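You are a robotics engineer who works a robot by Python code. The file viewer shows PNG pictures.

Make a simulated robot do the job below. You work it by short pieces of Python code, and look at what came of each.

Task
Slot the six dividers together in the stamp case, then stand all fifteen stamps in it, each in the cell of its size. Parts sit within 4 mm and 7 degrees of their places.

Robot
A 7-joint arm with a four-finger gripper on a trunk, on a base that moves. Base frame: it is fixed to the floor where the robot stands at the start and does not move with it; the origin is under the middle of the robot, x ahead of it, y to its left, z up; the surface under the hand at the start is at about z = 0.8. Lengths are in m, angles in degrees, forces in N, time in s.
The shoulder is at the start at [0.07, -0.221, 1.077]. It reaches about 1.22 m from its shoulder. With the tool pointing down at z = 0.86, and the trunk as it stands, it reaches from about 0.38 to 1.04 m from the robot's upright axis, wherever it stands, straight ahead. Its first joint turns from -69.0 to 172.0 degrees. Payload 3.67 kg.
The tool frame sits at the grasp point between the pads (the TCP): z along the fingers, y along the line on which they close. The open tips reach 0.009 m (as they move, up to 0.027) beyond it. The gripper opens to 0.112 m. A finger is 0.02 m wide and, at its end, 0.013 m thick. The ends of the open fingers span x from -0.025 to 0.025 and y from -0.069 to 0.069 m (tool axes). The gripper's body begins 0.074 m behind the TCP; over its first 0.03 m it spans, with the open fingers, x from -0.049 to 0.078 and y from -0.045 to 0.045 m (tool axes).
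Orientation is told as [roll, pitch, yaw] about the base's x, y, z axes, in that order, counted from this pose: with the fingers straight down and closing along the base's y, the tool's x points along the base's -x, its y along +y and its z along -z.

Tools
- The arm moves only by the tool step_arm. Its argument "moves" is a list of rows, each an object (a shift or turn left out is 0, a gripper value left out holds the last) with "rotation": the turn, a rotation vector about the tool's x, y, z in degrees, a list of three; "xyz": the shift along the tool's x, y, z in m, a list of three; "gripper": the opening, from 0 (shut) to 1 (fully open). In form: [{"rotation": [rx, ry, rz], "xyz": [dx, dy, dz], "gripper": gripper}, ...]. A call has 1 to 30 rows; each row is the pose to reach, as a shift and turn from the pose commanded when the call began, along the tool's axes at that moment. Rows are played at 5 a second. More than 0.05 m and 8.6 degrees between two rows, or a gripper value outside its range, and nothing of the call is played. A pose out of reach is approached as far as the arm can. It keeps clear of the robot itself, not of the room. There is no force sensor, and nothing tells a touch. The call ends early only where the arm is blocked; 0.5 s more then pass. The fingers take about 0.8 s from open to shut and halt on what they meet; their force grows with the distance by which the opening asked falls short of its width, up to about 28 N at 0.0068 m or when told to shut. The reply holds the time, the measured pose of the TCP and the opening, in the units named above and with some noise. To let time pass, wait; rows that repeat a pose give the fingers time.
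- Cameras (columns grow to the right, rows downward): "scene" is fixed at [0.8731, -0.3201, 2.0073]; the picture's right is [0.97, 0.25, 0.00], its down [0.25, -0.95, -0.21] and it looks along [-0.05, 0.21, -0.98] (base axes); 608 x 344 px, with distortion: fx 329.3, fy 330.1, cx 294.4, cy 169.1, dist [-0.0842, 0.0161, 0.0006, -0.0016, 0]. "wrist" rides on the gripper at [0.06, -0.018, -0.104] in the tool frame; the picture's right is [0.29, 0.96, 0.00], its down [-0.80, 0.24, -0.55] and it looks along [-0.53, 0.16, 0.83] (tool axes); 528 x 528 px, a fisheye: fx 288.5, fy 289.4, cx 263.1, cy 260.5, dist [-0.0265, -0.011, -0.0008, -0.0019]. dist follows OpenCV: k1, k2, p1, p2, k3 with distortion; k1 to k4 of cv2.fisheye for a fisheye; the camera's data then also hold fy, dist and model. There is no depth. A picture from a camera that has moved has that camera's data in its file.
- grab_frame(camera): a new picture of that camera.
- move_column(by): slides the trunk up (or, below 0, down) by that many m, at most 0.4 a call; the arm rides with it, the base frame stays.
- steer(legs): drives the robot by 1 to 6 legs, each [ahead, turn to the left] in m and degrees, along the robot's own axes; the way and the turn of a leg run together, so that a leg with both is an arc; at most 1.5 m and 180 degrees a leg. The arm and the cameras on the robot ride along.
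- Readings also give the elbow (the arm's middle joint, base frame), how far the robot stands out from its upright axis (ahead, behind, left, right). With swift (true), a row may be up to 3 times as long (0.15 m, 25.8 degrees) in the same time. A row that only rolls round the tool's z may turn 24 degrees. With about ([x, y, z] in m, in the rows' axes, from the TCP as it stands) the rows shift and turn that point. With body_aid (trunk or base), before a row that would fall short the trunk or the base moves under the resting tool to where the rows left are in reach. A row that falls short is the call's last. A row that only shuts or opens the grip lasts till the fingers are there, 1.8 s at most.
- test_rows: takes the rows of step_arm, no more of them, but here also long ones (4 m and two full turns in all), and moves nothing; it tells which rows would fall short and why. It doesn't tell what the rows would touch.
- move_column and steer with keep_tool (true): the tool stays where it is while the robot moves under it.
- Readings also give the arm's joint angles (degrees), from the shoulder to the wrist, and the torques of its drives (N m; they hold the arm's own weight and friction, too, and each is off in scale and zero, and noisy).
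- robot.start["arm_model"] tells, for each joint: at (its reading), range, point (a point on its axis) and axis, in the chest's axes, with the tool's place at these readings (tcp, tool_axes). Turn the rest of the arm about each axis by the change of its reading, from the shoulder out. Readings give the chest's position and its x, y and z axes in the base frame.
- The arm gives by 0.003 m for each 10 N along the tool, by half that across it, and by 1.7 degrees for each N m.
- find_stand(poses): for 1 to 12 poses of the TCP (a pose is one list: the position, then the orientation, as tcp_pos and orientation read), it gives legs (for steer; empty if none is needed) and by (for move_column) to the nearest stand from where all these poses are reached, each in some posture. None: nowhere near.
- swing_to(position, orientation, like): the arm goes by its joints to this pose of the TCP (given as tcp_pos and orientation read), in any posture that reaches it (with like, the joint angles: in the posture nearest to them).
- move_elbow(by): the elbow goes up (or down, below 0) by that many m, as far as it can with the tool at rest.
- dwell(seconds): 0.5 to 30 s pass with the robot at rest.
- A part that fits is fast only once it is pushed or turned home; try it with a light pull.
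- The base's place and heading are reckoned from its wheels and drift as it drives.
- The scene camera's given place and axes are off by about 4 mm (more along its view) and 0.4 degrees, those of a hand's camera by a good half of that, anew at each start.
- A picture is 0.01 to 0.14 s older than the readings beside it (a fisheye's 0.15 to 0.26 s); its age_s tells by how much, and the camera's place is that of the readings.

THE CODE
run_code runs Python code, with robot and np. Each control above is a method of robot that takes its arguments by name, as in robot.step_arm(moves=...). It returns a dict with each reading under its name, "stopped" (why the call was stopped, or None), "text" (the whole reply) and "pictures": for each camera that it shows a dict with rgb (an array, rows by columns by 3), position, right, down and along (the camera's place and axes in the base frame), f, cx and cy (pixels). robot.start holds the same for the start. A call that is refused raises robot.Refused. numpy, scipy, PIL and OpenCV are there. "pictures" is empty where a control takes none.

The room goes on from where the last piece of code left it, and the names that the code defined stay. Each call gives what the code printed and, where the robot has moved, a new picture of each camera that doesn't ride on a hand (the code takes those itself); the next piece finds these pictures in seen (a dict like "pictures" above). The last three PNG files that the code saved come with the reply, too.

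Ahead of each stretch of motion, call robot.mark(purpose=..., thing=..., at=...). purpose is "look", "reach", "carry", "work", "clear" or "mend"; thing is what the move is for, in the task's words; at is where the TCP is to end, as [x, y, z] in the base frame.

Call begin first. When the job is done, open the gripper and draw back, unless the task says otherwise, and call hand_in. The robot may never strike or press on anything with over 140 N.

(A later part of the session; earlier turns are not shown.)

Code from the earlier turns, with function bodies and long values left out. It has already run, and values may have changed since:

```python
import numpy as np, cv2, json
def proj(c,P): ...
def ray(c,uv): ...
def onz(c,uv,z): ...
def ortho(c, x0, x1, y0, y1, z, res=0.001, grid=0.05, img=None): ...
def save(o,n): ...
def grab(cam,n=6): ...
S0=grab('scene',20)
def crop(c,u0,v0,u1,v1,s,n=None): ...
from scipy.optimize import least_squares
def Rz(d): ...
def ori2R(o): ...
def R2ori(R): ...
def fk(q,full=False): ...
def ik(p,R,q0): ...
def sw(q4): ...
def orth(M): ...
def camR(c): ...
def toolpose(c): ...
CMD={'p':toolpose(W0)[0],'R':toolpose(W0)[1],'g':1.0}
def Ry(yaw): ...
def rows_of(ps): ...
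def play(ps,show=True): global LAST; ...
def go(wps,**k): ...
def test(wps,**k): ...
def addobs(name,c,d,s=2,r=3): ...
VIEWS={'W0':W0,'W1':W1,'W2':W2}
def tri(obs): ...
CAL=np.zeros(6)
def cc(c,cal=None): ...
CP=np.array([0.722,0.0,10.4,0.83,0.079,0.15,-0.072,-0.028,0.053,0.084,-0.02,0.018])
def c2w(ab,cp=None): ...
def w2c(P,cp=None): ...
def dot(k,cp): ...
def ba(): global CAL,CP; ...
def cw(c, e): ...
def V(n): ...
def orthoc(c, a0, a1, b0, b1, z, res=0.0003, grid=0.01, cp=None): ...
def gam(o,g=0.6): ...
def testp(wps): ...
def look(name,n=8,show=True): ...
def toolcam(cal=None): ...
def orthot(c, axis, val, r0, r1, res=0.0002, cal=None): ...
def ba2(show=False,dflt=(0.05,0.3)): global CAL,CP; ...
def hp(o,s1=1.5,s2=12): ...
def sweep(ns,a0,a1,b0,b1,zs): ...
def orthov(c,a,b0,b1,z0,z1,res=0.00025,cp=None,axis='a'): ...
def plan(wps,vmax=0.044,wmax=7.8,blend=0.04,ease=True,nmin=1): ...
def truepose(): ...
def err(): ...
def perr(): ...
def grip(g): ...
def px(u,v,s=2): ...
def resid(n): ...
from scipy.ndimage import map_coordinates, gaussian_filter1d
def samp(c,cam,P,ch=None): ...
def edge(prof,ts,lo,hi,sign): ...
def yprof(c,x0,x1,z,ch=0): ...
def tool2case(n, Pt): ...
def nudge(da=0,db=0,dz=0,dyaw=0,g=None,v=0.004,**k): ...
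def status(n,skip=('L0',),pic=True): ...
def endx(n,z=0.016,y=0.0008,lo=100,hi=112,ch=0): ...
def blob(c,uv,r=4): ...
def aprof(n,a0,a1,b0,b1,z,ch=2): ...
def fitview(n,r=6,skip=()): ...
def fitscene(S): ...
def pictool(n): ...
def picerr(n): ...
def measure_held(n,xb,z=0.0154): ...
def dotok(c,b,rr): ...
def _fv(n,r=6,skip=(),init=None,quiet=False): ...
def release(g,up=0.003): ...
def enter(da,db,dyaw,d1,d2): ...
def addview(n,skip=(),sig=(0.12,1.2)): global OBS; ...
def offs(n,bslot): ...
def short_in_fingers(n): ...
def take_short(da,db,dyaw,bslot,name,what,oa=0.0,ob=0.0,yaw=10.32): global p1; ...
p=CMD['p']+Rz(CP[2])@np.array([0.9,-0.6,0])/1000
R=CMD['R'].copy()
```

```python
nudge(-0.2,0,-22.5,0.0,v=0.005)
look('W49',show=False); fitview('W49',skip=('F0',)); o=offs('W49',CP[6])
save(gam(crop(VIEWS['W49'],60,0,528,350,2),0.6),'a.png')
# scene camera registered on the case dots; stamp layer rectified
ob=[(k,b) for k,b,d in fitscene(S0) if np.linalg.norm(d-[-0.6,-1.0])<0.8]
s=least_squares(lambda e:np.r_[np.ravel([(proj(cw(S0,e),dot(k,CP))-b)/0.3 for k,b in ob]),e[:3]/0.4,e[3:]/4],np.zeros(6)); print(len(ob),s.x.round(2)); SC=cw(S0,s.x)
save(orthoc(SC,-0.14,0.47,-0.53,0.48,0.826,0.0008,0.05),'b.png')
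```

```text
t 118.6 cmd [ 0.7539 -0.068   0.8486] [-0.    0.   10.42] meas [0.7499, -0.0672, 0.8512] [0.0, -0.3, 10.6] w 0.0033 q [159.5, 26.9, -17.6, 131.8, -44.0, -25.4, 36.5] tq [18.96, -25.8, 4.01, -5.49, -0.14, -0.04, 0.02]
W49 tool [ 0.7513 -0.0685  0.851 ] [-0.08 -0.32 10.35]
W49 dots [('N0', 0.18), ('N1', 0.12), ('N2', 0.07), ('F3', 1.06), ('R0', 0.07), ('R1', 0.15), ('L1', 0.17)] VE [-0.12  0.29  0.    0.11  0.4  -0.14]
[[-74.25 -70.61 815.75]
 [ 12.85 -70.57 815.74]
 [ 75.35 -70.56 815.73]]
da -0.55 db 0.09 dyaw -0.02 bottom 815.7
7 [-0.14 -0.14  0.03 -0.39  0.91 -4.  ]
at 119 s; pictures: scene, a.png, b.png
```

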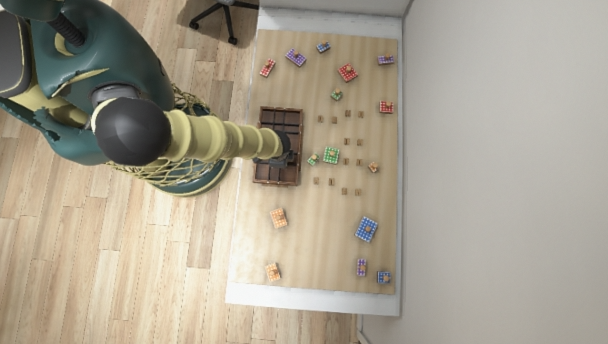

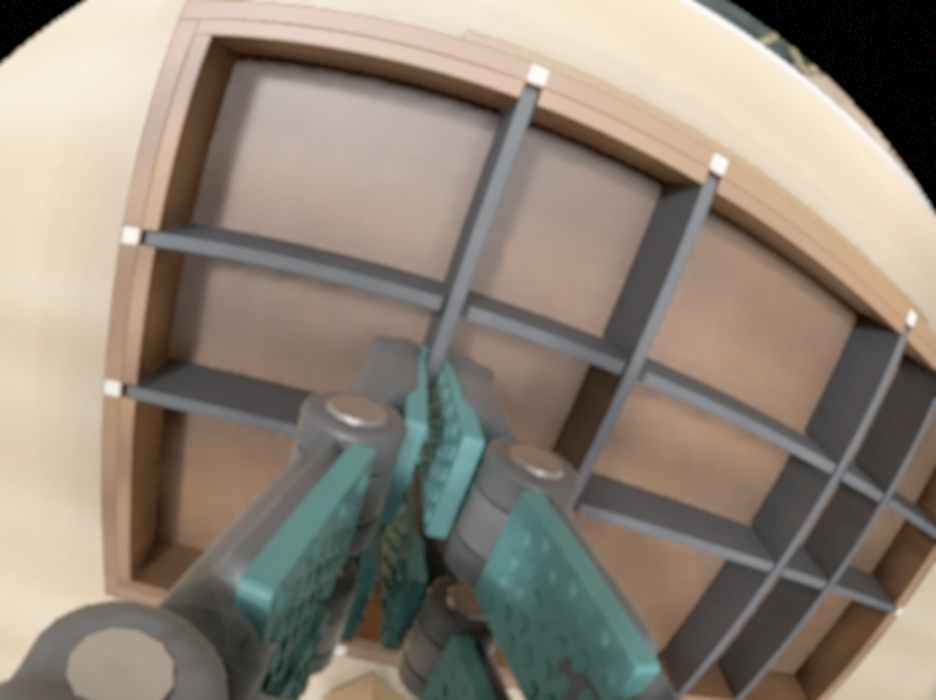

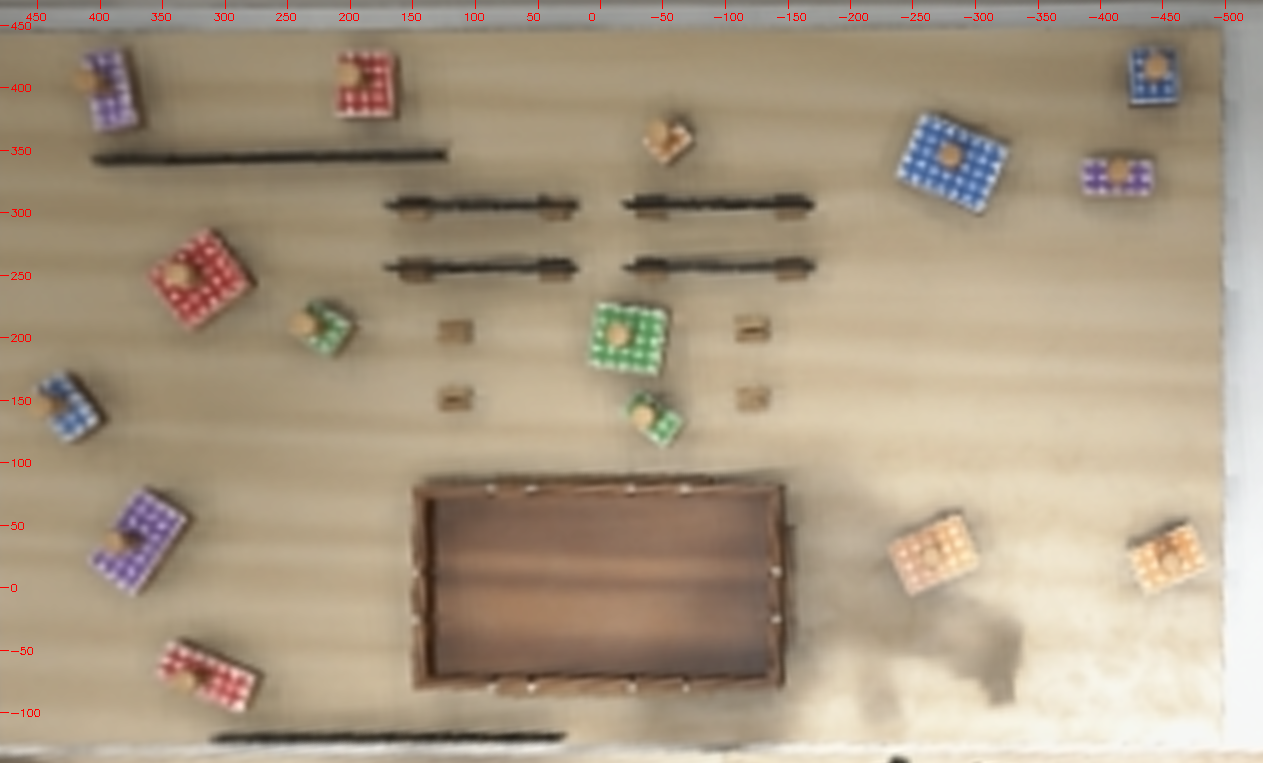

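```python
def rect_fit(img,samplefn,c0,ang,L,Wd,search=0.003,iters=3,fix=False):
    # samplefn(xy)->pixels. c0 centre, ang deg of the L side, sizes in m. Finds the outer edge of the white border.
    im=img.astype(np.float32); ch=im.min(2)
    x=np.array([c0[0],c0[1],ang,L,Wd],float)
    for it in range(iters):
        s_=search if it==0 else min(search,0.0012)
        ts=np.arange(-s_-0.001,s_+0.001,0.0001); pts=[]
        e1=np.array([np.cos(np.radians(x[2])),np.sin(np.radians(x[2]))]); e2=np.array([-e1[1],e1[0]])
        for j,(n_,t_,h,l) in enumerate(((e1,e2,x[3]/2,x[4]),(-e1,e2,x[3]/2,x[4]),(e2,e1,x[4]/2,x[3]),(-e2,e1,x[4]/2,x[3]))):
            for u in np.arange(-l/2+0.003,l/2-0.0025,0.0015):
                P=x[:2]+(h+ts)[None,:,None]*n_+(u+np.array([-.0006,0,.0006]))[:,None,None]*t_
                uv=samplefn(P)
                if np.hypot(uv[...,0]-263,uv[...,1]-260).max()>293 or uv.min()<1 or uv.max()>526: continue
                p=map_coordinates(ch,[uv[...,1],uv[...,0]],order=3,prefilter=False).mean(0)
                g=-np.gradient(p); k=10+np.argmax(g[10:-10])
                # prefer the outermost strong fall that has a bright band inside it
                pk=[i for i in range(10,len(g)-10) if g[i]>=g[i-1] and g[i]>g[i+1] and g[i]>0.35*g[k] and g[i]>0.7 and p[i-6]>0.75*p.max()]
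                if not pk: continue
                k=pk[-1]; d=0.5*(g[k-1]-g[k+1])/(g[k-1]-2*g[k]+g[k+1]-1e-9)
                if p[k-6]<90: continue
                pts.append((j,*(x[:2]+(h+ts[k]+d*0.0001)*n_+u*t_)))
        pts=np.array(pts); J=pts[:,0].astype(int)
        def f(y):
            e1=np.array([np.cos(np.radians(y[2])),np.sin(np.radians(y[2]))]); e2=np.array([-e1[1],e1[0]])
            N=np.array([e1,-e1,e2,-e2])[J]; H=np.array([y[3],y[3],y[4],y[4]])[J]/2
            return np.r_[(((pts[:,1:]-y[:2])*N).sum(1)-H)/0.0002,(y[3]-L)/(0.0001 if fix else 0.004),(y[4]-Wd)/(0.0001 if fix else 0.004)]
        sc=[1e-3,1e-3,1,1e-3,1e-3]
        s=least_squares(f,x,loss='soft_l1',x_scale=sc); s=least_squares(f,s.x,loss='cauchy',x_scale=sc); x=s.x
    inl=np.abs(s.fun[:-2])<2
    return x,[int((inl&(J==j)).sum()) for j in range(4)],pts[inl,1:]
def corners(x):
    e1=np.array([np.cos(np.radians(x[2])),np.sin(np.radians(x[2]))]); e2=np.array([-e1[1],e1[0]])
    return np.array([x[:2]+s1*e1*x[3]/2+s2*e2*x[4]/2 for s1,s2 in ((1,1),(1,-1),(-1,-1),(-1,1))])
def stampfit(n,x0,z,search=0.003,fix=False,half=0.05,res=0.00025,cam=None):
    v=V(n) if cam is None else cam
    fn=lambda P: proj(v,c2w(np.concatenate([P,np.full(P.shape[:-1]+(1,),z)],-1)))
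    x,cnt,pts=rect_fit(v['rgb'],fn,x0[:2],x0[2],x0[3],x0[4],search,fix=fix)
    o=gam(orthoc(v,x0[0]-half,x0[0]+half,x0[1]-half,x0[1]+half,z,res,0),0.7)[:int(2*half/res),:int(2*half/res)].copy()
    tp=lambda P: np.stack([(x0[1]+half-P[:,1])/res,(x0[0]+half-P[:,0])/res],1)
    cv2.polylines(o,[np.round(tp(corners(x))*16).astype(np.int32)],True,(255,0,255),1,cv2.LINE_AA,4)
    for q in tp(pts): cv2.circle(o,(int(round(q[0])),int(round(q[1]))),1,(0,0,255),-1)
    cv2.putText(o,'%s %.1fx%.1f'%(n,x[3]*1000,x[4]*1000),(5,15),0,0.5,(0,0,0),1)
    return x,cnt,o
ST={1:[.398,.392,13,.061,.031],2:[.402,.186,0,.049,.043],3:[.358,-.054,-45,.031,.025],4:[.340,-.282,70,.073,.055],5:[.328,-.414,90,.055,.025],6:[.410,-.443,0,.043,.037],7:[.248,.322,-52,.061,.055],8:[.209,.218,55,.037,.031],9:[.200,-.022,86,.055,.049],10:[.134,-.043,50,.043,.025],11:[.146,.426,33,.049,.031],12:[.038,.369,-36,.073,.043],13:[-.070,.313,66,.073,.031],14:[.028,-.266,-66,.061,.043],15:[.024,-.454,-66,.055,.037]}
def tile(os,n=4):
    while len(os)%n: os.append(np.zeros_like(os[0]))
    return np.vstack([np.hstack(os[i:i+n]) for i in range(0,len(os),n)])
os_=[]
for k,n in ((14,'W0'),(14,'W1'),(15,'W0'),(1,'W17'),(7,'W17'),(2,'W24'),(8,'W16'),(9,'W24'),(10,'W20'),(10,'W1'),(3,'W39'),(12,'W27')):
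    try:
        x,cnt,o=stampfit(n,np.array(ST[k]),0.8265,0.004,res=0.0003); print(k,n,(x*[1e3,1e3,1,1e3,1e3]).round(1),cnt); os_.append(o)
    except Exception as e: print(k,n,e)
save(tile(os_),'a.png')
```

```text
14 W0 [  25.2 -266.9  -65.9   64.8   43. ] [12, 14, 0, 39]
14 W1 [  25.3 -266.5  -65.9   61.    45. ] [0, 27, 37, 37]
15 W0 [  20.9 -453.9  -66.6   58.4   37. ] [1, 21, 0, 32]
1 W17 [397.7 388.8  10.9  63.4  32.7] [1, 19, 39, 32]
7 W17 [245.6 319.9 -53.2  63.   55. ] [34, 34, 0, 12]
2 W24 [403.1 186.9  -0.3  51.3  45.8] [6, 27, 10, 28]
8 W16 [210.2 221.1  55.   37.   33.3] [0, 18, 15, 11]
9 W24 [196.5 -24.3  81.8  57.2  50.8] [31, 31, 35, 35]
10 W20 [137.6 -41.2  52.6  45.3  26.6] [7, 15, 27, 13]
10 W1 [136.2 -42.7  52.4  43.   27.3] [0, 14, 24, 11]
3 W39 [358.9 -55.6 -48.5  33.3  27.1] [7, 15, 11, 19]
12 W27 [ 39.6 369.7 -35.   73.   39. ] [22, 0, 4, 43]
at 119 s; pictures: a.png
```

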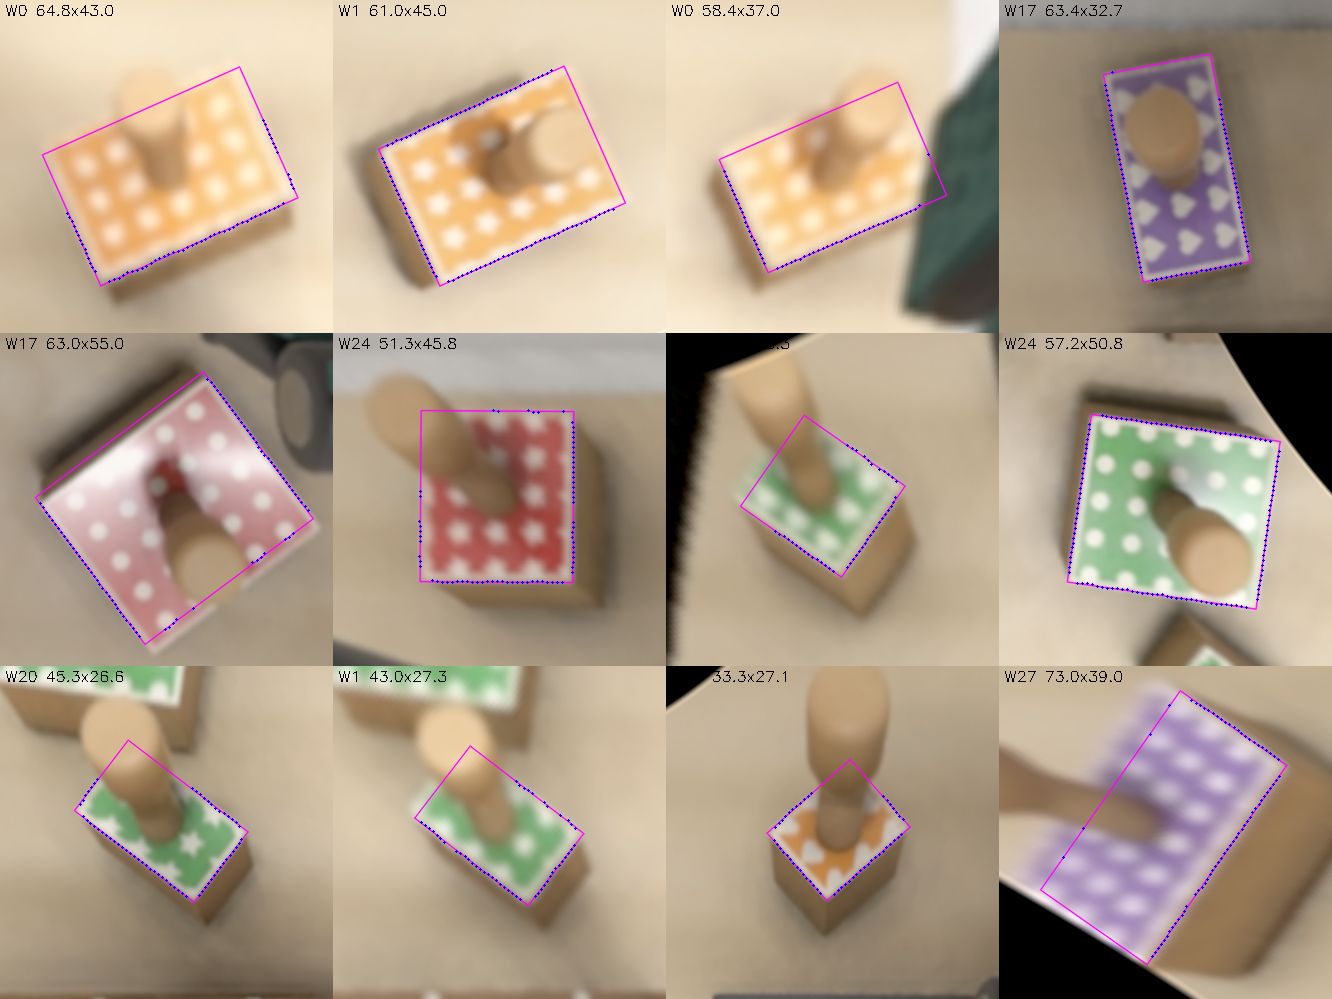

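```python
for z in (0.824,0.827,0.830):
    for k,ns in ((10,('W20','W24','W44','W1','W2')),(9,('W24','W7','W39')),(3,('W39',))):
        for n in ns:
            x0=np.array({10:[.1376,-.0412,52.6,.045,.0266],9:[.1965,-.0243,81.8,.057,.0508],3:[.3589,-.0556,-48.5,.033,.027]}[k])
            c=w2c(V(n)['position']); x0[:2]=c[:2]+(x0[:2]-c[:2])*(c[2]-z)/(c[2]-0.8265)
            try:
                x,cnt,o=stampfit(n,x0,z,0.003); print(z,k,n,(x*[1e3,1e3,1,1e3,1e3]).round(1),cnt)
            except Exception as e: pass
save(np.hstack([gam(crop(VIEWS['W39'],425,155,520,250,6),0.6),gam(crop(VIEWS['W32'],433,55,528,150,6),0.6)]),'a.png')
save(np.hstack([gam(orthov(V('W24'),0.403,0.15,0.23,0.80,0.87,0.00015),0.6),gam(orthov(V('W24'),0.221,0.18,0.26,0.80,0.87,0.00015,axis='b'),0.6)]),'b.png')
```

```text
0.824 10 W20 [139.3 -40.4  52.6  46.   27.1] [7, 15, 28, 14]
0.824 10 W44 [133.8 -42.8  52.2  46.4  26.6] [10, 9, 6, 0]
0.824 10 W1 [139.1 -40.4  52.3  47.   27.6] [6, 14, 25, 12]
0.824 10 W2 [138.9 -43.7  52.8  45.   26.6] [15, 0, 27, 0]
0.824 9 W24 [195.5 -25.2  81.8  58.   51.5] [31, 31, 35, 35]
0.824 9 W7 [240.8 -33.   81.7  59.   50.8] [9, 10, 9, 0]
0.824 9 W39 [195.9 -21.6  81.8  57.   52.2] [0, 32, 18, 31]
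0.824 3 W39 [361.3 -55.8 -48.5  34.   27.6] [7, 15, 11, 19]
0.827 10 W20 [137.2 -41.4  52.6  45.1  26.5] [7, 15, 27, 13]
0.827 10 W24 [152.5 -17.9  52.3  45.   26.4] [0, 3, 7, 7]
0.827 10 W44 [138.5 -45.4  52.2  45.3  26.6] [10, 8, 6, 0]
0.827 10 W1 [136.9 -41.6  52.3  46.4  27.2] [6, 14, 25, 11]
0.827 10 W2 [136.7 -43.   52.8  45.   26.6] [15, 0, 27, 0]
0.827 9 W24 [196.7 -24.1  81.8  57.   50.7] [31, 31, 35, 35]
0.827 9 W7 [213.7 -27.3  81.7  58.2  50.8] [24, 25, 15, 0]
0.827 9 W39 [197.  -21.5  81.8  57.   50.9] [0, 31, 18, 31]
0.827 3 W39 [358.4 -55.6 -48.5  33.2  27. ] [7, 15, 11, 19]
0.83 10 W20 [135.1 -42.4  52.6  44.2  26. ] [6, 14, 26, 13]
0.83 10 W24 [166.3  22.1 -11.   45.   26.6] [1, 0, 0, 2]
0.83 10 W44 [143.3 -47.9  52.3  44.2  26.6] [10, 8, 5, 0]
0.83 10 W1 [134.7 -42.7  52.3  45.8  26.9] [6, 14, 24, 11]
0.83 10 W2 [134.4 -42.4  52.7  45.   26.6] [14, 0, 26, 0]
0.83 9 W24 [198.  -23.   81.8  56.1  49.8] [30, 30, 34, 34]
0.83 9 W7 [186.6 -21.8  82.1  57.1  50.8] [26, 23, 0, 8]
0.83 3 W39 [355.5 -55.4 -48.5  32.4  26.3] [7, 14, 10, 18]
at 119 s; pictures: a.png, b.png
```

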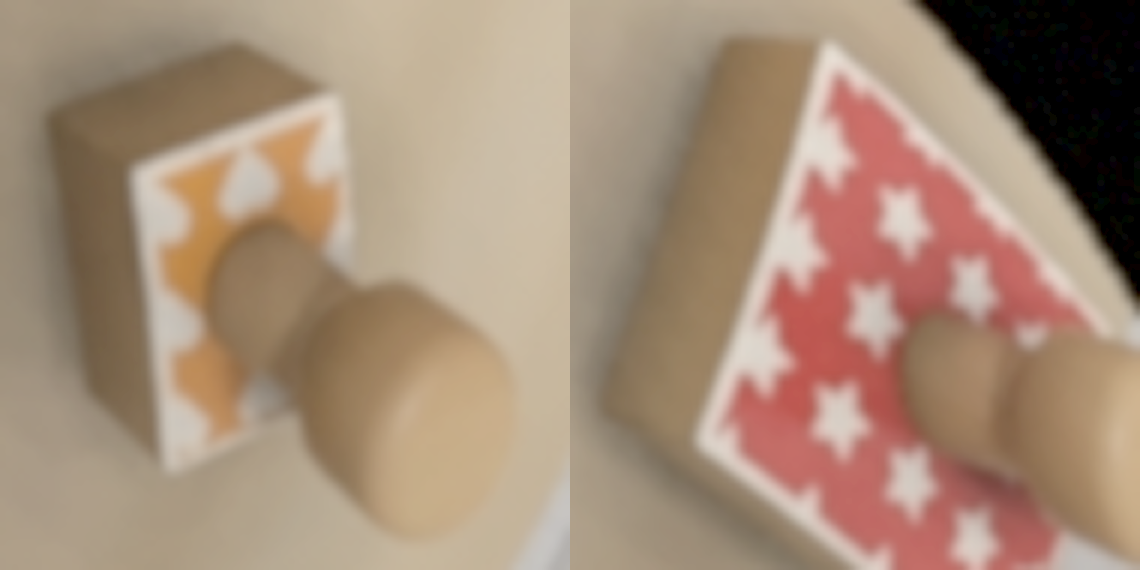

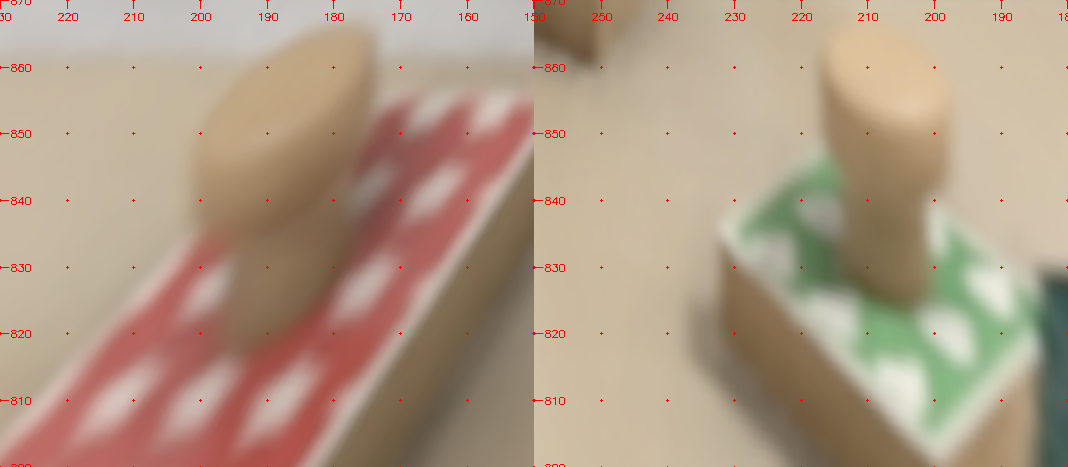

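```python
COL=[-0.104,-0.049,0.012,0.067,0.110]; CW=[.064,.040,.076,.028,.052]; ROW=[-0.049,-0.006,0.043]; RW=[.046,.034,.058]
CELL={14:(0,0),1:(0,1),7:(0,2),6:(1,0),8:(1,1),15:(1,2),12:(2,0),13:(2,1),4:(2,2),10:(3,0),3:(3,1),5:(3,2),2:(4,0),11:(4,1),9:(4,2)}
ST.update({14:[.0253,-.2667,-65.9],15:[.0215,-.4535,-66.6],1:[.3973,.3888,10.9],7:[.246,.320,-53.2],2:[.4025,.1865,-0.3],8:[.209,.221,55],9:[.197,-.023,81.8],10:[.1365,-.0417,52.5],3:[.3575,-.0555,-48.5],12:[.039,.368,-35]})
NAME={1:'long purple',2:'red star',3:'small orange',4:'large blue',5:'narrow purple',6:'square blue',7:'large red',8:'small green',9:'large green',10:'narrow green',11:'oblong blue',12:'large purple',13:'long red',14:'large orange',15:'oblong orange'}
def dims(k):
    c,r=CELL[k]; return (max(CW[c],RW[r])-0.002,min(CW[c],RW[r])-0.002,90. if CW[c]>RW[r] else 0.)
def wrap180(a): return (a+90)%180-90
TH=CP[2]; ZG=0.8675; ZT=0.930; HAND={}
def toolfit(n,x0,z,search=0.003,fix=False,half=0.05,res=0.0002,img=None):
    t=toolcam(); c=VIEWS[n]
    fn=lambda P: proj(t,np.concatenate([P,np.full(P.shape[:-1]+(1,),z)],-1))
    x,cnt,pts=rect_fit(c['rgb'],fn,x0[:2],x0[2],x0[3],x0[4],search,fix=fix)
    o=gam(orthot(c,'z',z,(-half,half),(-half,half),res,CAL),0.7)[:int(2*half/res),:int(2*half/res)].copy()
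    tp=lambda P: np.stack([(P[:,1]+half)/res,(P[:,0]+half)/res],1)
    cv2.polylines(o,[np.round(tp(corners(x))*16).astype(np.int32)],True,(255,0,255),1,cv2.LINE_AA,4)
    for q in tp(pts): cv2.circle(o,(int(round(q[0])),int(round(q[1]))),1,(0,0,255),-1)
    print(n,'tool fit x,y,ang,L,W',(x*[1e3,1e3,1,1e3,1e3]).round(2),cnt)
    return x,cnt,o
def ang_tool(case_ang,yaw):
    # direction of a case-frame line in the tool's x,y at this yaw
    d=Ry(yaw).T@Rz(TH+case_ang)@np.array([1.,0,0]); return np.degrees(np.arctan2(d[1],d[0]))
def reach_wps(k,pyaw,lift=0.062):
    tg=c2w([ST[k][0]+0.0017,ST[k][1],ZG+0.0003]); p0=CMD['p'].copy()
    return [(np.r_[p0[:2],max(p0[2]+0.03,0.912)],None,None,0.03),(np.r_[tg[:2],0.915],pyaw,0.38),(tg,pyaw,0.36,0.02)],tg
def reach(k,place_yaw=None,pyaw=None):
    L,Wd,ca=dims(k)
    if pyaw is None: pyaw=TH-wrap180(ca-ST[k][2])
    wps,tg=reach_wps(k,pyaw)
    ps=plan(wps,blend=0.022,wmax=8.2)
    t=robot.test_rows(moves=rows_of(ps)[:30])['text']
    if 'every row is in reach' not in t: print(t); return
    robot.mark(purpose='reach',thing=NAME[k]+' stamp',at=tg.tolist())
    play(ps); n='P%d'%k; look(n)
    HAND[k]={'pyaw':pyaw}
    x,cnt,o=toolfit(n,np.array([0,0,ang_tool(ST[k][2],pyaw),L,Wd]),0.0392,0.0045); HAND[k]['pre']=x; save(o,'a.png')
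robot.mark(purpose='clear',thing='fourth short divider',at=(CMD['p']+[0,0,0.06]).tolist())
release(0.1,0.003)
reach(14)
```

```text
t 122.0 cmd [ 0.7996 -0.2587  0.8678] [ 0.    0.   34.18] meas [0.7947, -0.2574, 0.8669] [0.1, 0.2, 34.1] w 0.0398 q [163.2, 27.2, -41.7, 123.5, -17.4, -27.0, -33.3] tq [17.57, -37.68, 2.04, -8.05, -0.12, 0.16, 0.01]
P14 tool [ 0.7973 -0.2597  0.8672] [ 0.08  0.1  34.04]
P14 tool fit x,y,ang,L,W [ -1.25   1.11 -89.94  62.    44.69] [0, 2, 34, 14]
at 122 s; pictures: scene, w.png, a.png
```

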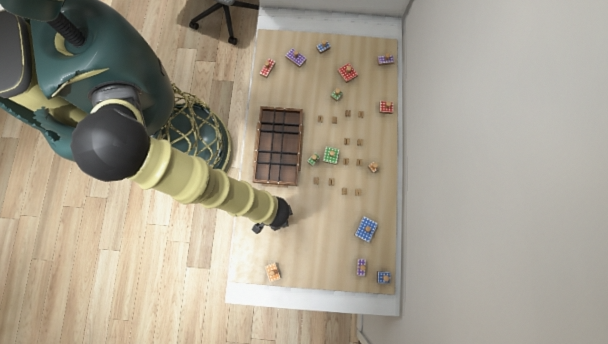

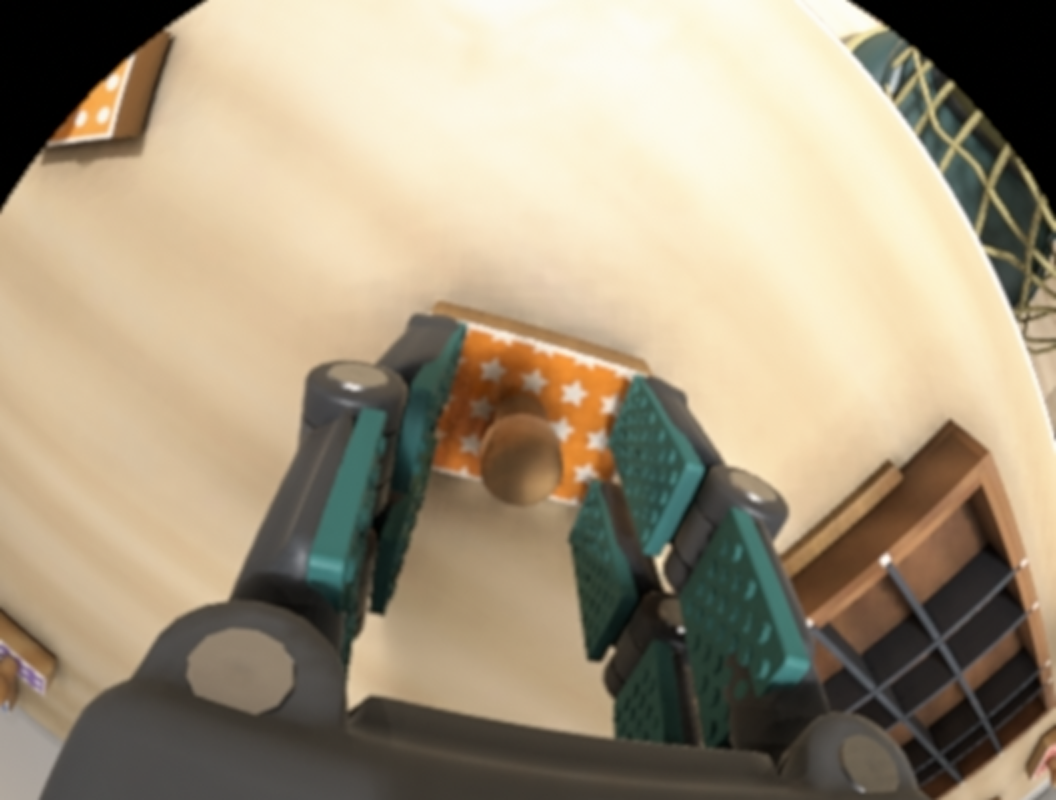

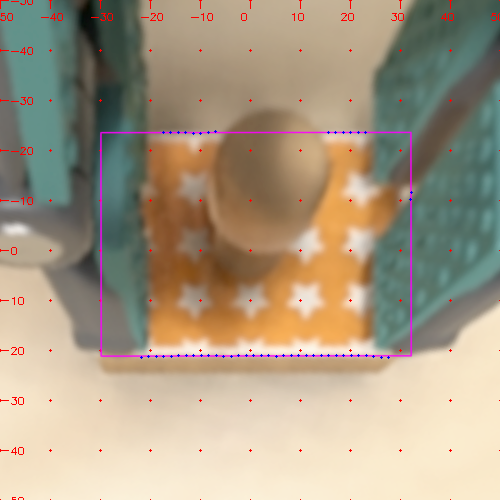

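```python
def knobfit(n,guess=(0,0),z=0.0115,rng=0.005):
    c=VIEWS[n]; res=0.0001; h=0.018+rng
    o=orthot(c,'z',z,(guess[0]-h,guess[0]+h),(guess[1]-h,guess[1]+h),res,CAL)
    t=toolcam(); A,B=np.meshgrid(np.arange(-h,h,res)+guess[0],np.arange(-h,h,res)+guess[1],indexing='ij'); uv=proj(t,np.stack([A,B,np.full_like(A,z)],-1)).astype(np.float32)
    im=cv2.GaussianBlur(np.log(cv2.remap(c['rgb'],uv[...,0],uv[...,1],cv2.INTER_CUBIC).astype(np.float32)+15),(0,0),2)
    gx,gy=np.gradient(im,axis=(0,1)); th=np.radians(np.arange(85,276,4)); best=(0,)
    def score(cx,cy,r):
        I=(cx[...,None]+r*np.cos(th)+h)/res; J=(cy[...,None]+r*np.sin(th)+h)/res; I=np.round(I).astype(int); J=np.round(J).astype(int)
        g=gx[I,J]*np.cos(th)[:,None]+gy[I,J]*np.sin(th)[:,None]; return np.sqrt(np.linalg.norm(g,axis=-1)).mean(-1)
    CX,CY=np.meshgrid(np.arange(-rng,rng,0.0001),np.arange(-rng,rng,0.0001),indexing='ij')
    for r in np.arange(0.0084,0.0100,0.0001):
        s=score(CX,CY,r); i=np.unravel_index(s.argmax(),s.shape)
        if s[i]>best[0]: best=(s[i],CX[i]+guess[0],CY[i]+guess[1],r)
    o=gam(o,0.7).copy(); cv2.circle(o,(int(round((best[2]-guess[1]+h)/res)),int(round((best[1]-guess[0]+h)/res))),int(round(best[3]/res)),(255,0,255),1)
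    print(n,'knob x,y,r',np.round(np.array(best[1:])*1000,2)); return np.array(best[1:]),o
kb,o=knobfit('P14'); save(o,'b.png')
save(gam(orthot(VIEWS['P14'],'z',0.0255,(-0.035,0.035),(-0.035,0.035),0.0001,CAL),0.6),'a.png')
```

```text
P14 knob x,y,r [-1.9  0.4  9.4]
at 122 s; pictures: b.png, a.png
```

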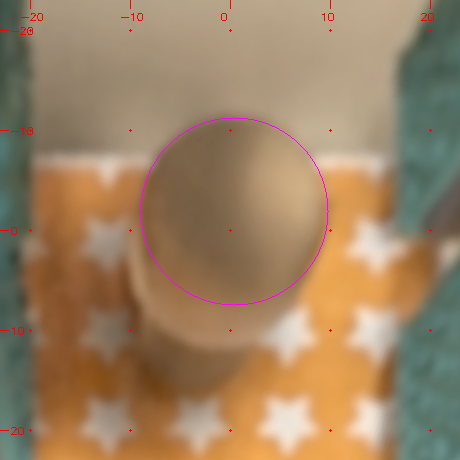

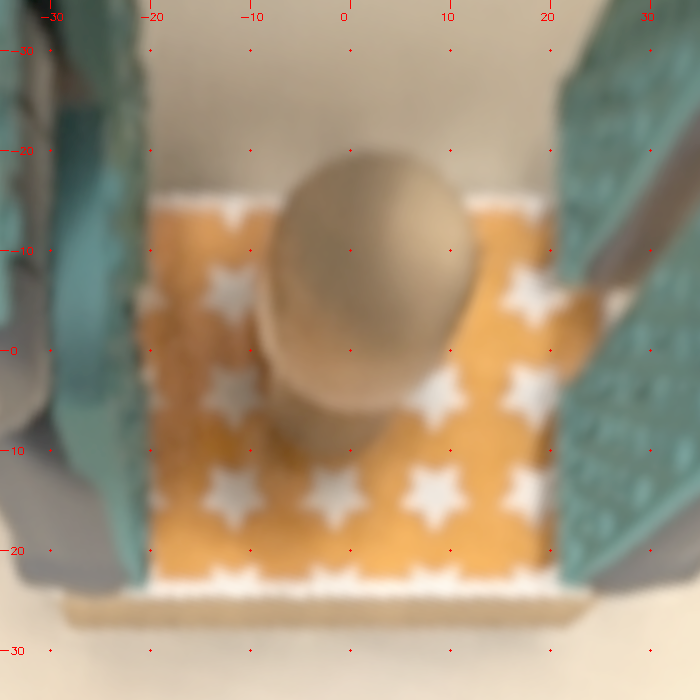

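```python
VC=np.array([-0.0013,0.0003])
def close_on(k,off):
    d=np.asarray(off)-VC; p1=CMD['p']+CMD['R']@np.r_[d,0]; R=CMD['R'].copy()
    if np.linalg.norm(d)>0.0004: ps=[(CMD['p']+0.7*(p1-CMD['p']),R,0.30),(p1,R,0.24),(p1,R,0.0)]
    else: ps=[(CMD['p'].copy(),R,0.0)]
    play(ps); n='G%d'%k; look(n,show=False)
    x0=HAND[k]['pre'].copy(); x0[:2]=VC; x0[3:5]=dims(k)[:2]
    x,cnt,o=toolfit(n,x0,0.0392,0.002); HAND[k]['g']=x
    save(np.hstack([o,cv2.resize(gam(VIEWS[n]['rgb'][110:360,140:390],0.7),(500,500),interpolation=cv2.INTER_CUBIC)]),'a.png')
close_on(14,(-0.0013,0.0002))
```

```text
t 122.8 cmd [ 0.7996 -0.2587  0.8678] [ 0.    0.   34.18] meas [0.7952, -0.2571, 0.8674] [0.1, 0.2, 34.1] w 0.0158 q [163.3, 27.2, -41.6, 123.4, -17.4, -27.1, -33.3] tq [17.01, -37.12, 2.28, -6.69, 0.16, -0.22, -0.02]
G14 tool [ 0.7968 -0.2604  0.8669] [ 0.06  0.18 34.12]
G14 tool fit x,y,ang,L,W [ -0.85   0.27 -90.11  62.58  44.  ] [13, 4, 31, 0]
at 123 s; pictures: scene, a.png
```

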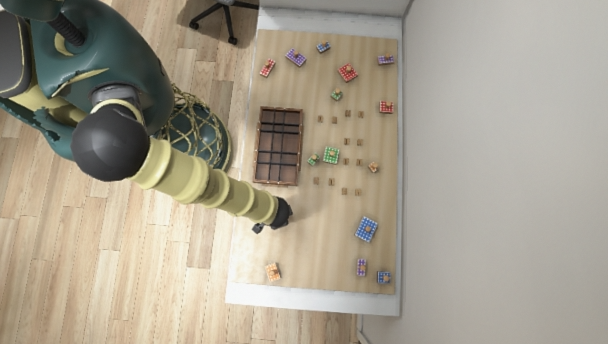

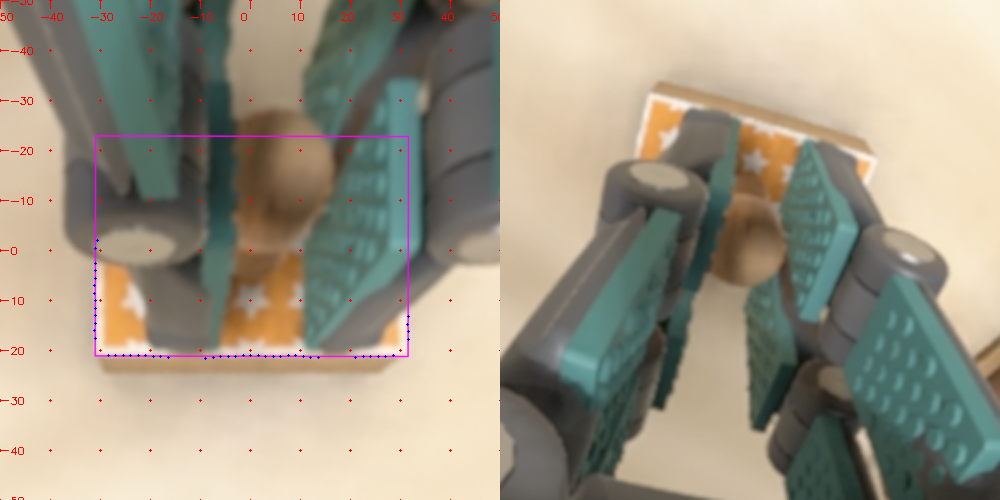

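```python
OFF=np.array([-0.002,0.0,-0.0004]); BIAS=0.00065; ZB=0.056
def carry(k,place_yaw=None,via=None):
    L,Wd,ca=dims(k); c,r=CELL[k]; x=HAND[k]['g']; py=TH if place_yaw is None else place_yaw
    yaw=py+wrap180(TH+ca+x[2]-py); R=Ry(yaw)
    tg=c2w(np.array([ROW[r],COL[c],0.8955])-OFF)-R@np.r_[x[:2],0]; yaw+=0.1
    p0=CMD['p'].copy()
    wps=[(np.r_[p0[:2],0.932],None,0,0.03)]+(via or [])+[(np.r_[tg[:2],0.936],yaw,0),(tg+[0,0,0.004],yaw,0,0.016),(tg,yaw,0,0.004)]
    ps=plan(wps,blend=0.02,wmax=8.2)
    t=robot.test_rows(moves=rows_of(ps)[:30])['text']
    if 'every row is in reach' not in t: print(t); return
    robot.mark(purpose='carry',thing=NAME[k]+' stamp to its cell',at=np.r_[tg[:2],0.872].tolist())
    r_=play(ps)
    if r_['stopped']: return
    robot.dwell(seconds=0.5)
    return check(k,'H%d'%k,True)
def check(k,n,show=False,skip=()):
    L,Wd,ca=dims(k); c,r=CELL[k]
    look(n,show=show); fitview(n,skip=skip)
    x0=HAND[k]['g'].copy(); x0[3:5]=L+BIAS,Wd+BIAS
    x,cnt,o=toolfit(n,x0,HAND[k].get('z',0.0392),0.0015,fix=True); HAND[k]['h']=x
    e=np.array([np.cos(np.radians(x[2])),np.sin(np.radians(x[2]))])
    P=tool2case(n,[[x[0],x[1],ZB-0.004],[x[0]+e[0]*.03,x[1]+e[1]*.03,ZB-0.004],[x[0],x[1],ZB]])
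    d=P[1]-P[0]; dy=wrap180(ca-np.degrees(np.arctan2(d[1],d[0])))
    da,db=(ROW[r]-P[0,0])*1000,(COL[c]-P[0,1])*1000
    print('need da %.2f db %.2f dyaw %.2f; bottom z %.1f'%(da,db,dy,P[2,2]*1000),'picerr',*picerr(n))
    save(o,'a.png'); HAND[k]['need']=(da,db,dy,P[2,2]*1000); return da,db,dy,P[2,2]*1000
o=carry(14)
```

```text
t 125.6 cmd [ 0.6975 -0.1119  0.8959] [ 0.    0.   10.07] meas [0.6933, -0.1123, 0.8968] [0.0, 0.0, 10.1] w 0.0158 q [161.3, 8.1, -31.7, 139.0, 9.2, -21.3, -18.0] tq [19.05, -18.2, -2.06, -6.76, 0.03, -0.05, -0.05]
H14 tool [ 0.6956 -0.1127  0.8962] [ 0.11 -0.06  9.96]
H14 dots [('N0', 0.06), ('N1', 0.14), ('N2', 0.18), ('N3', 0.12), ('F0', 0.24), ('L0', 0.34), ('L1', 0.23)] VE [-0.08  0.05 -0.16 -1.    0.82 -0.16]
H14 tool fit x,y,ang,L,W [ -1.17   0.19 -90.14  62.67  44.65] [15, 4, 31, 0]
need da 0.68 db -0.20 dyaw 0.15; bottom z 839.9 picerr [-2.99  0.25  0.05] [ 0.04  0.01 -0.28]
at 126 s; pictures: scene, w.png, a.png
```

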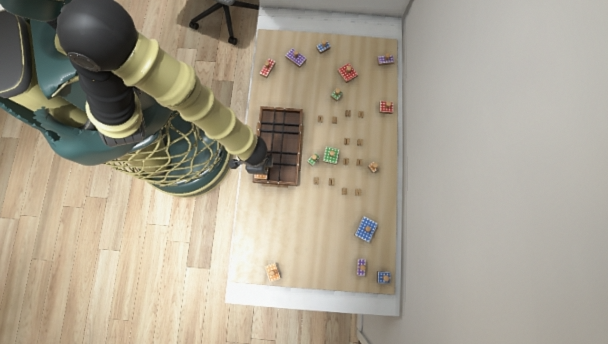

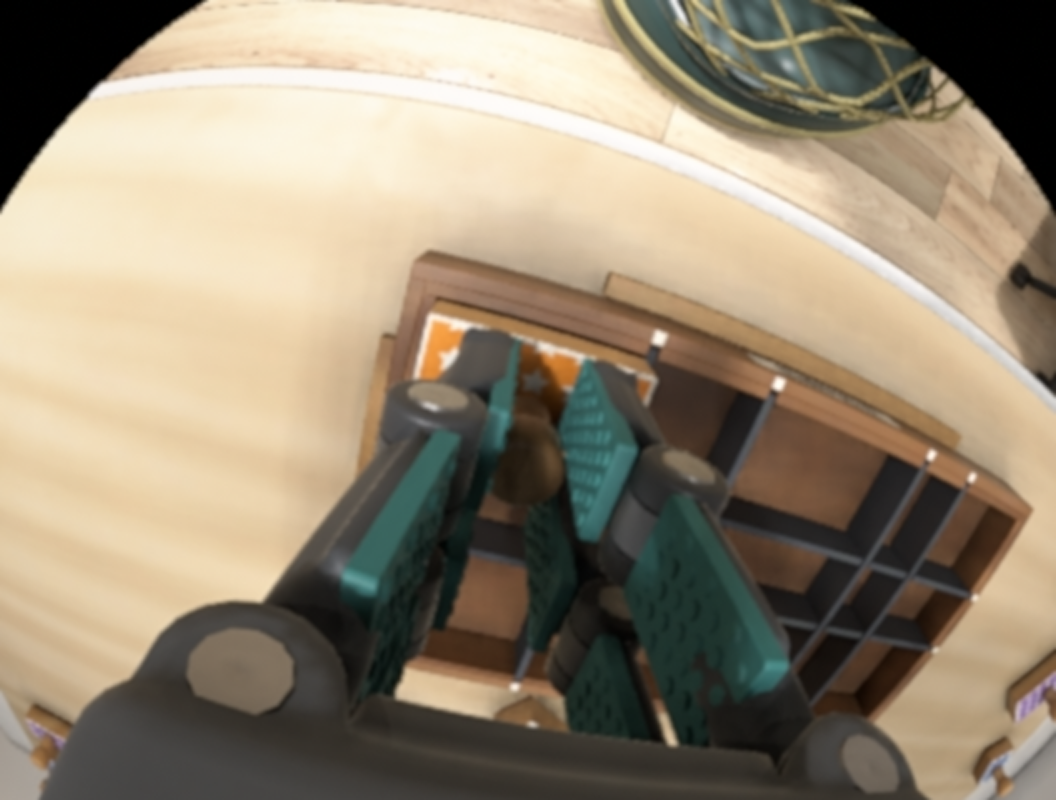

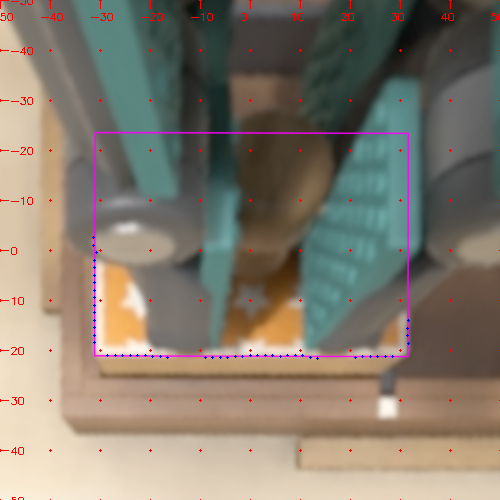

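```python
enter(o[0],o[1],o[2],2.0,9.0)
check(14,'I14')
```

```text
t 127.8 cmd [ 0.6982 -0.112   0.8849] [ 0.    0.   10.22] meas [0.6939, -0.1113, 0.8848] [0.0, 0.0, 10.1] w 0.0158 q [160.1, 9.0, -31.3, 139.0, 9.2, -19.7, -18.0] tq [19.51, -17.99, -2.01, -6.11, -0.02, -0.07, 0.12]
I14 tool [ 0.6964 -0.1122  0.8851] [ 0.09 -0.03  9.87]
I14 dots [('N0', 0.06), ('N1', 0.06), ('N2', 0.09), ('N3', 0.15), ('F0', 0.16), ('L0', 0.13), ('L1', 0.28)] VE [-0.05  0.1  -0.06 -0.67  0.87  0.03]
I14 tool fit x,y,ang,L,W [ -1.16   0.21 -90.08  62.63  44.65] [14, 4, 32, 0]
need da -0.44 db -0.70 dyaw 0.20; bottom z 829.0 picerr [-2.48  0.92  0.07] [ 0.05  0.08 -0.42]
at 128 s; pictures: scene, a.png
```

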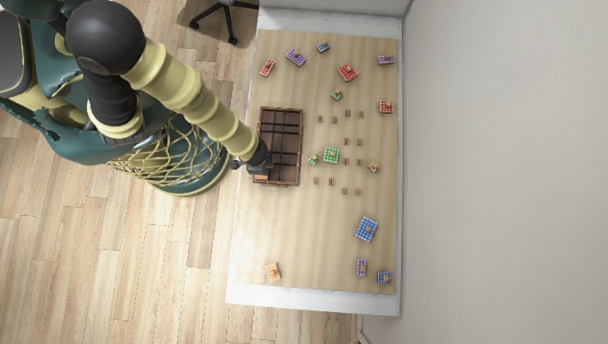

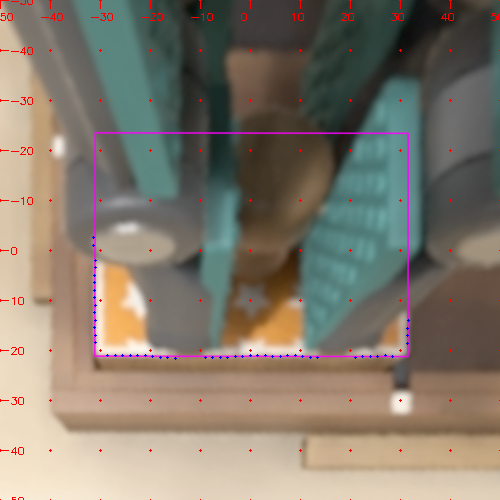

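```python
nudge(-0.3,-0.5,-14.0,0.1,v=0.006)
check(14,'J14')
```

```text
t 128.9 cmd [ 0.698  -0.1125  0.8709] [ 0.    0.   10.32] meas [0.6941, -0.113, 0.8731] [0.0, -0.1, 10.1] w 0.0158 q [158.8, 10.1, -31.0, 139.1, 9.2, -17.8, -18.1] tq [18.46, -15.98, -1.99, -4.52, 0.06, -0.3, -0.1]
J14 tool [ 0.6971 -0.1136  0.872 ] [ 0.21 -0.06  9.97]
J14 dots [('N0', 0.06), ('N1', 0.05), ('N2', 0.07), ('N3', 0.12), ('L0', 0.17), ('L1', 0.06)] VE [-0.24  0.18 -0.16 -1.06  1.33  1.03]
J14 tool fit x,y,ang,L,W [ -1.51   0.45 -90.13  62.65  44.65] [13, 0, 25, 0]
need da -0.64 db 0.45 dyaw 0.14; bottom z 816.8 picerr [-2.25  0.07  1.87] [ 0.01  0.16 -0.51]
at 129 s; pictures: scene, a.png
```

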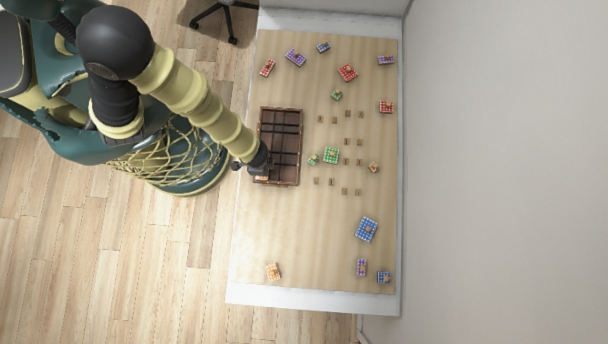

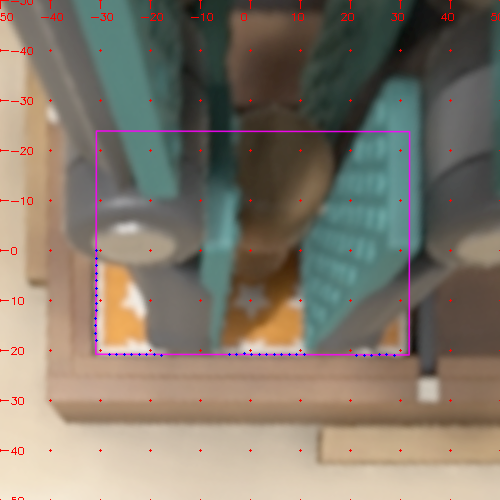

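```python
def let_go(k):
    robot.mark(purpose='clear',thing=NAME[k]+' stamp',at=(CMD['p']+[0,0,0.045]).tolist())
    p=CMD['p']+[0,0,0.001]; play([(p,CMD['R'].copy(),0.215)],show=False)
def reach(k,pyaw=None,via=None):
    L,Wd,ca=dims(k)
    if pyaw is None: pyaw=TH-wrap180(ca-ST[k][2])
    tg=c2w([ST[k][0]+0.0022,ST[k][1],ZG+0.0003]); p0=CMD['p'].copy()
    wps=[(np.r_[p0[:2],0.918],None,None,0.025)]+(via or [])+[(np.r_[tg[:2],0.918],pyaw,0.42),(tg,pyaw,0.42,0.02)]
    ps=plan(wps,blend=0.02,wmax=8.2)
    t=robot.test_rows(moves=rows_of(ps)[:30])['text']
    if 'every row is in reach' not in t: print(t); return
    robot.mark(purpose='reach',thing=NAME[k]+' stamp',at=tg.tolist())
    r_=play(ps); n='P%d'%k; look(n)
    HAND[k]={'pyaw':pyaw}; return refit(k)
def refit(k,guess=None):
    n='P%d'%k; L,Wd,ca=dims(k)
    kb,o2=knobfit(n,rng=0.006); g=kb[:2]+[0.0006,-0.0002] if guess is None else np.array(guess)
    x,cnt,o=toolfit(n,np.array([g[0],g[1],ang_tool(ST[k][2],HAND[k]['pyaw']),L+BIAS,Wd+BIAS]),0.0392,0.003); HAND[k]['pre']=x; HAND[k]['knob']=g
    print('expected size',L*1000+.65,Wd*1000+.65,'knob centre',(g*1000).round(2))
    save(np.hstack([o,cv2.resize(o2,(500,500))]),'a.png')
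let_go(14); reach(15)
```

```text
t 133.1 cmd [ 0.8291 -0.4432  0.8678] [ -0.     0.   -56.52] meas [0.8258, -0.4436, 0.868] [-0.1, 0.2, -56.4] w 0.0469 q [150.4, 27.2, -61.3, 109.3, 24.1, -36.3, 5.7] tq [18.92, -42.77, -7.02, -8.2, 0.05, 0.15, 0.05]
P15 tool [ 0.8276 -0.4436  0.8663] [ -0.17   0.29 -56.42]
P15 knob x,y,r [-0.9 -0.9 10. ]
P15 tool fit x,y,ang,L,W [ -0.28  -1.65 179.72  56.65  37.93] [0, 22, 10, 2]
expected size 56.65 38.65 knob centre [-0.3 -1.1]
at 133 s; pictures: scene, w.png, a.png
```

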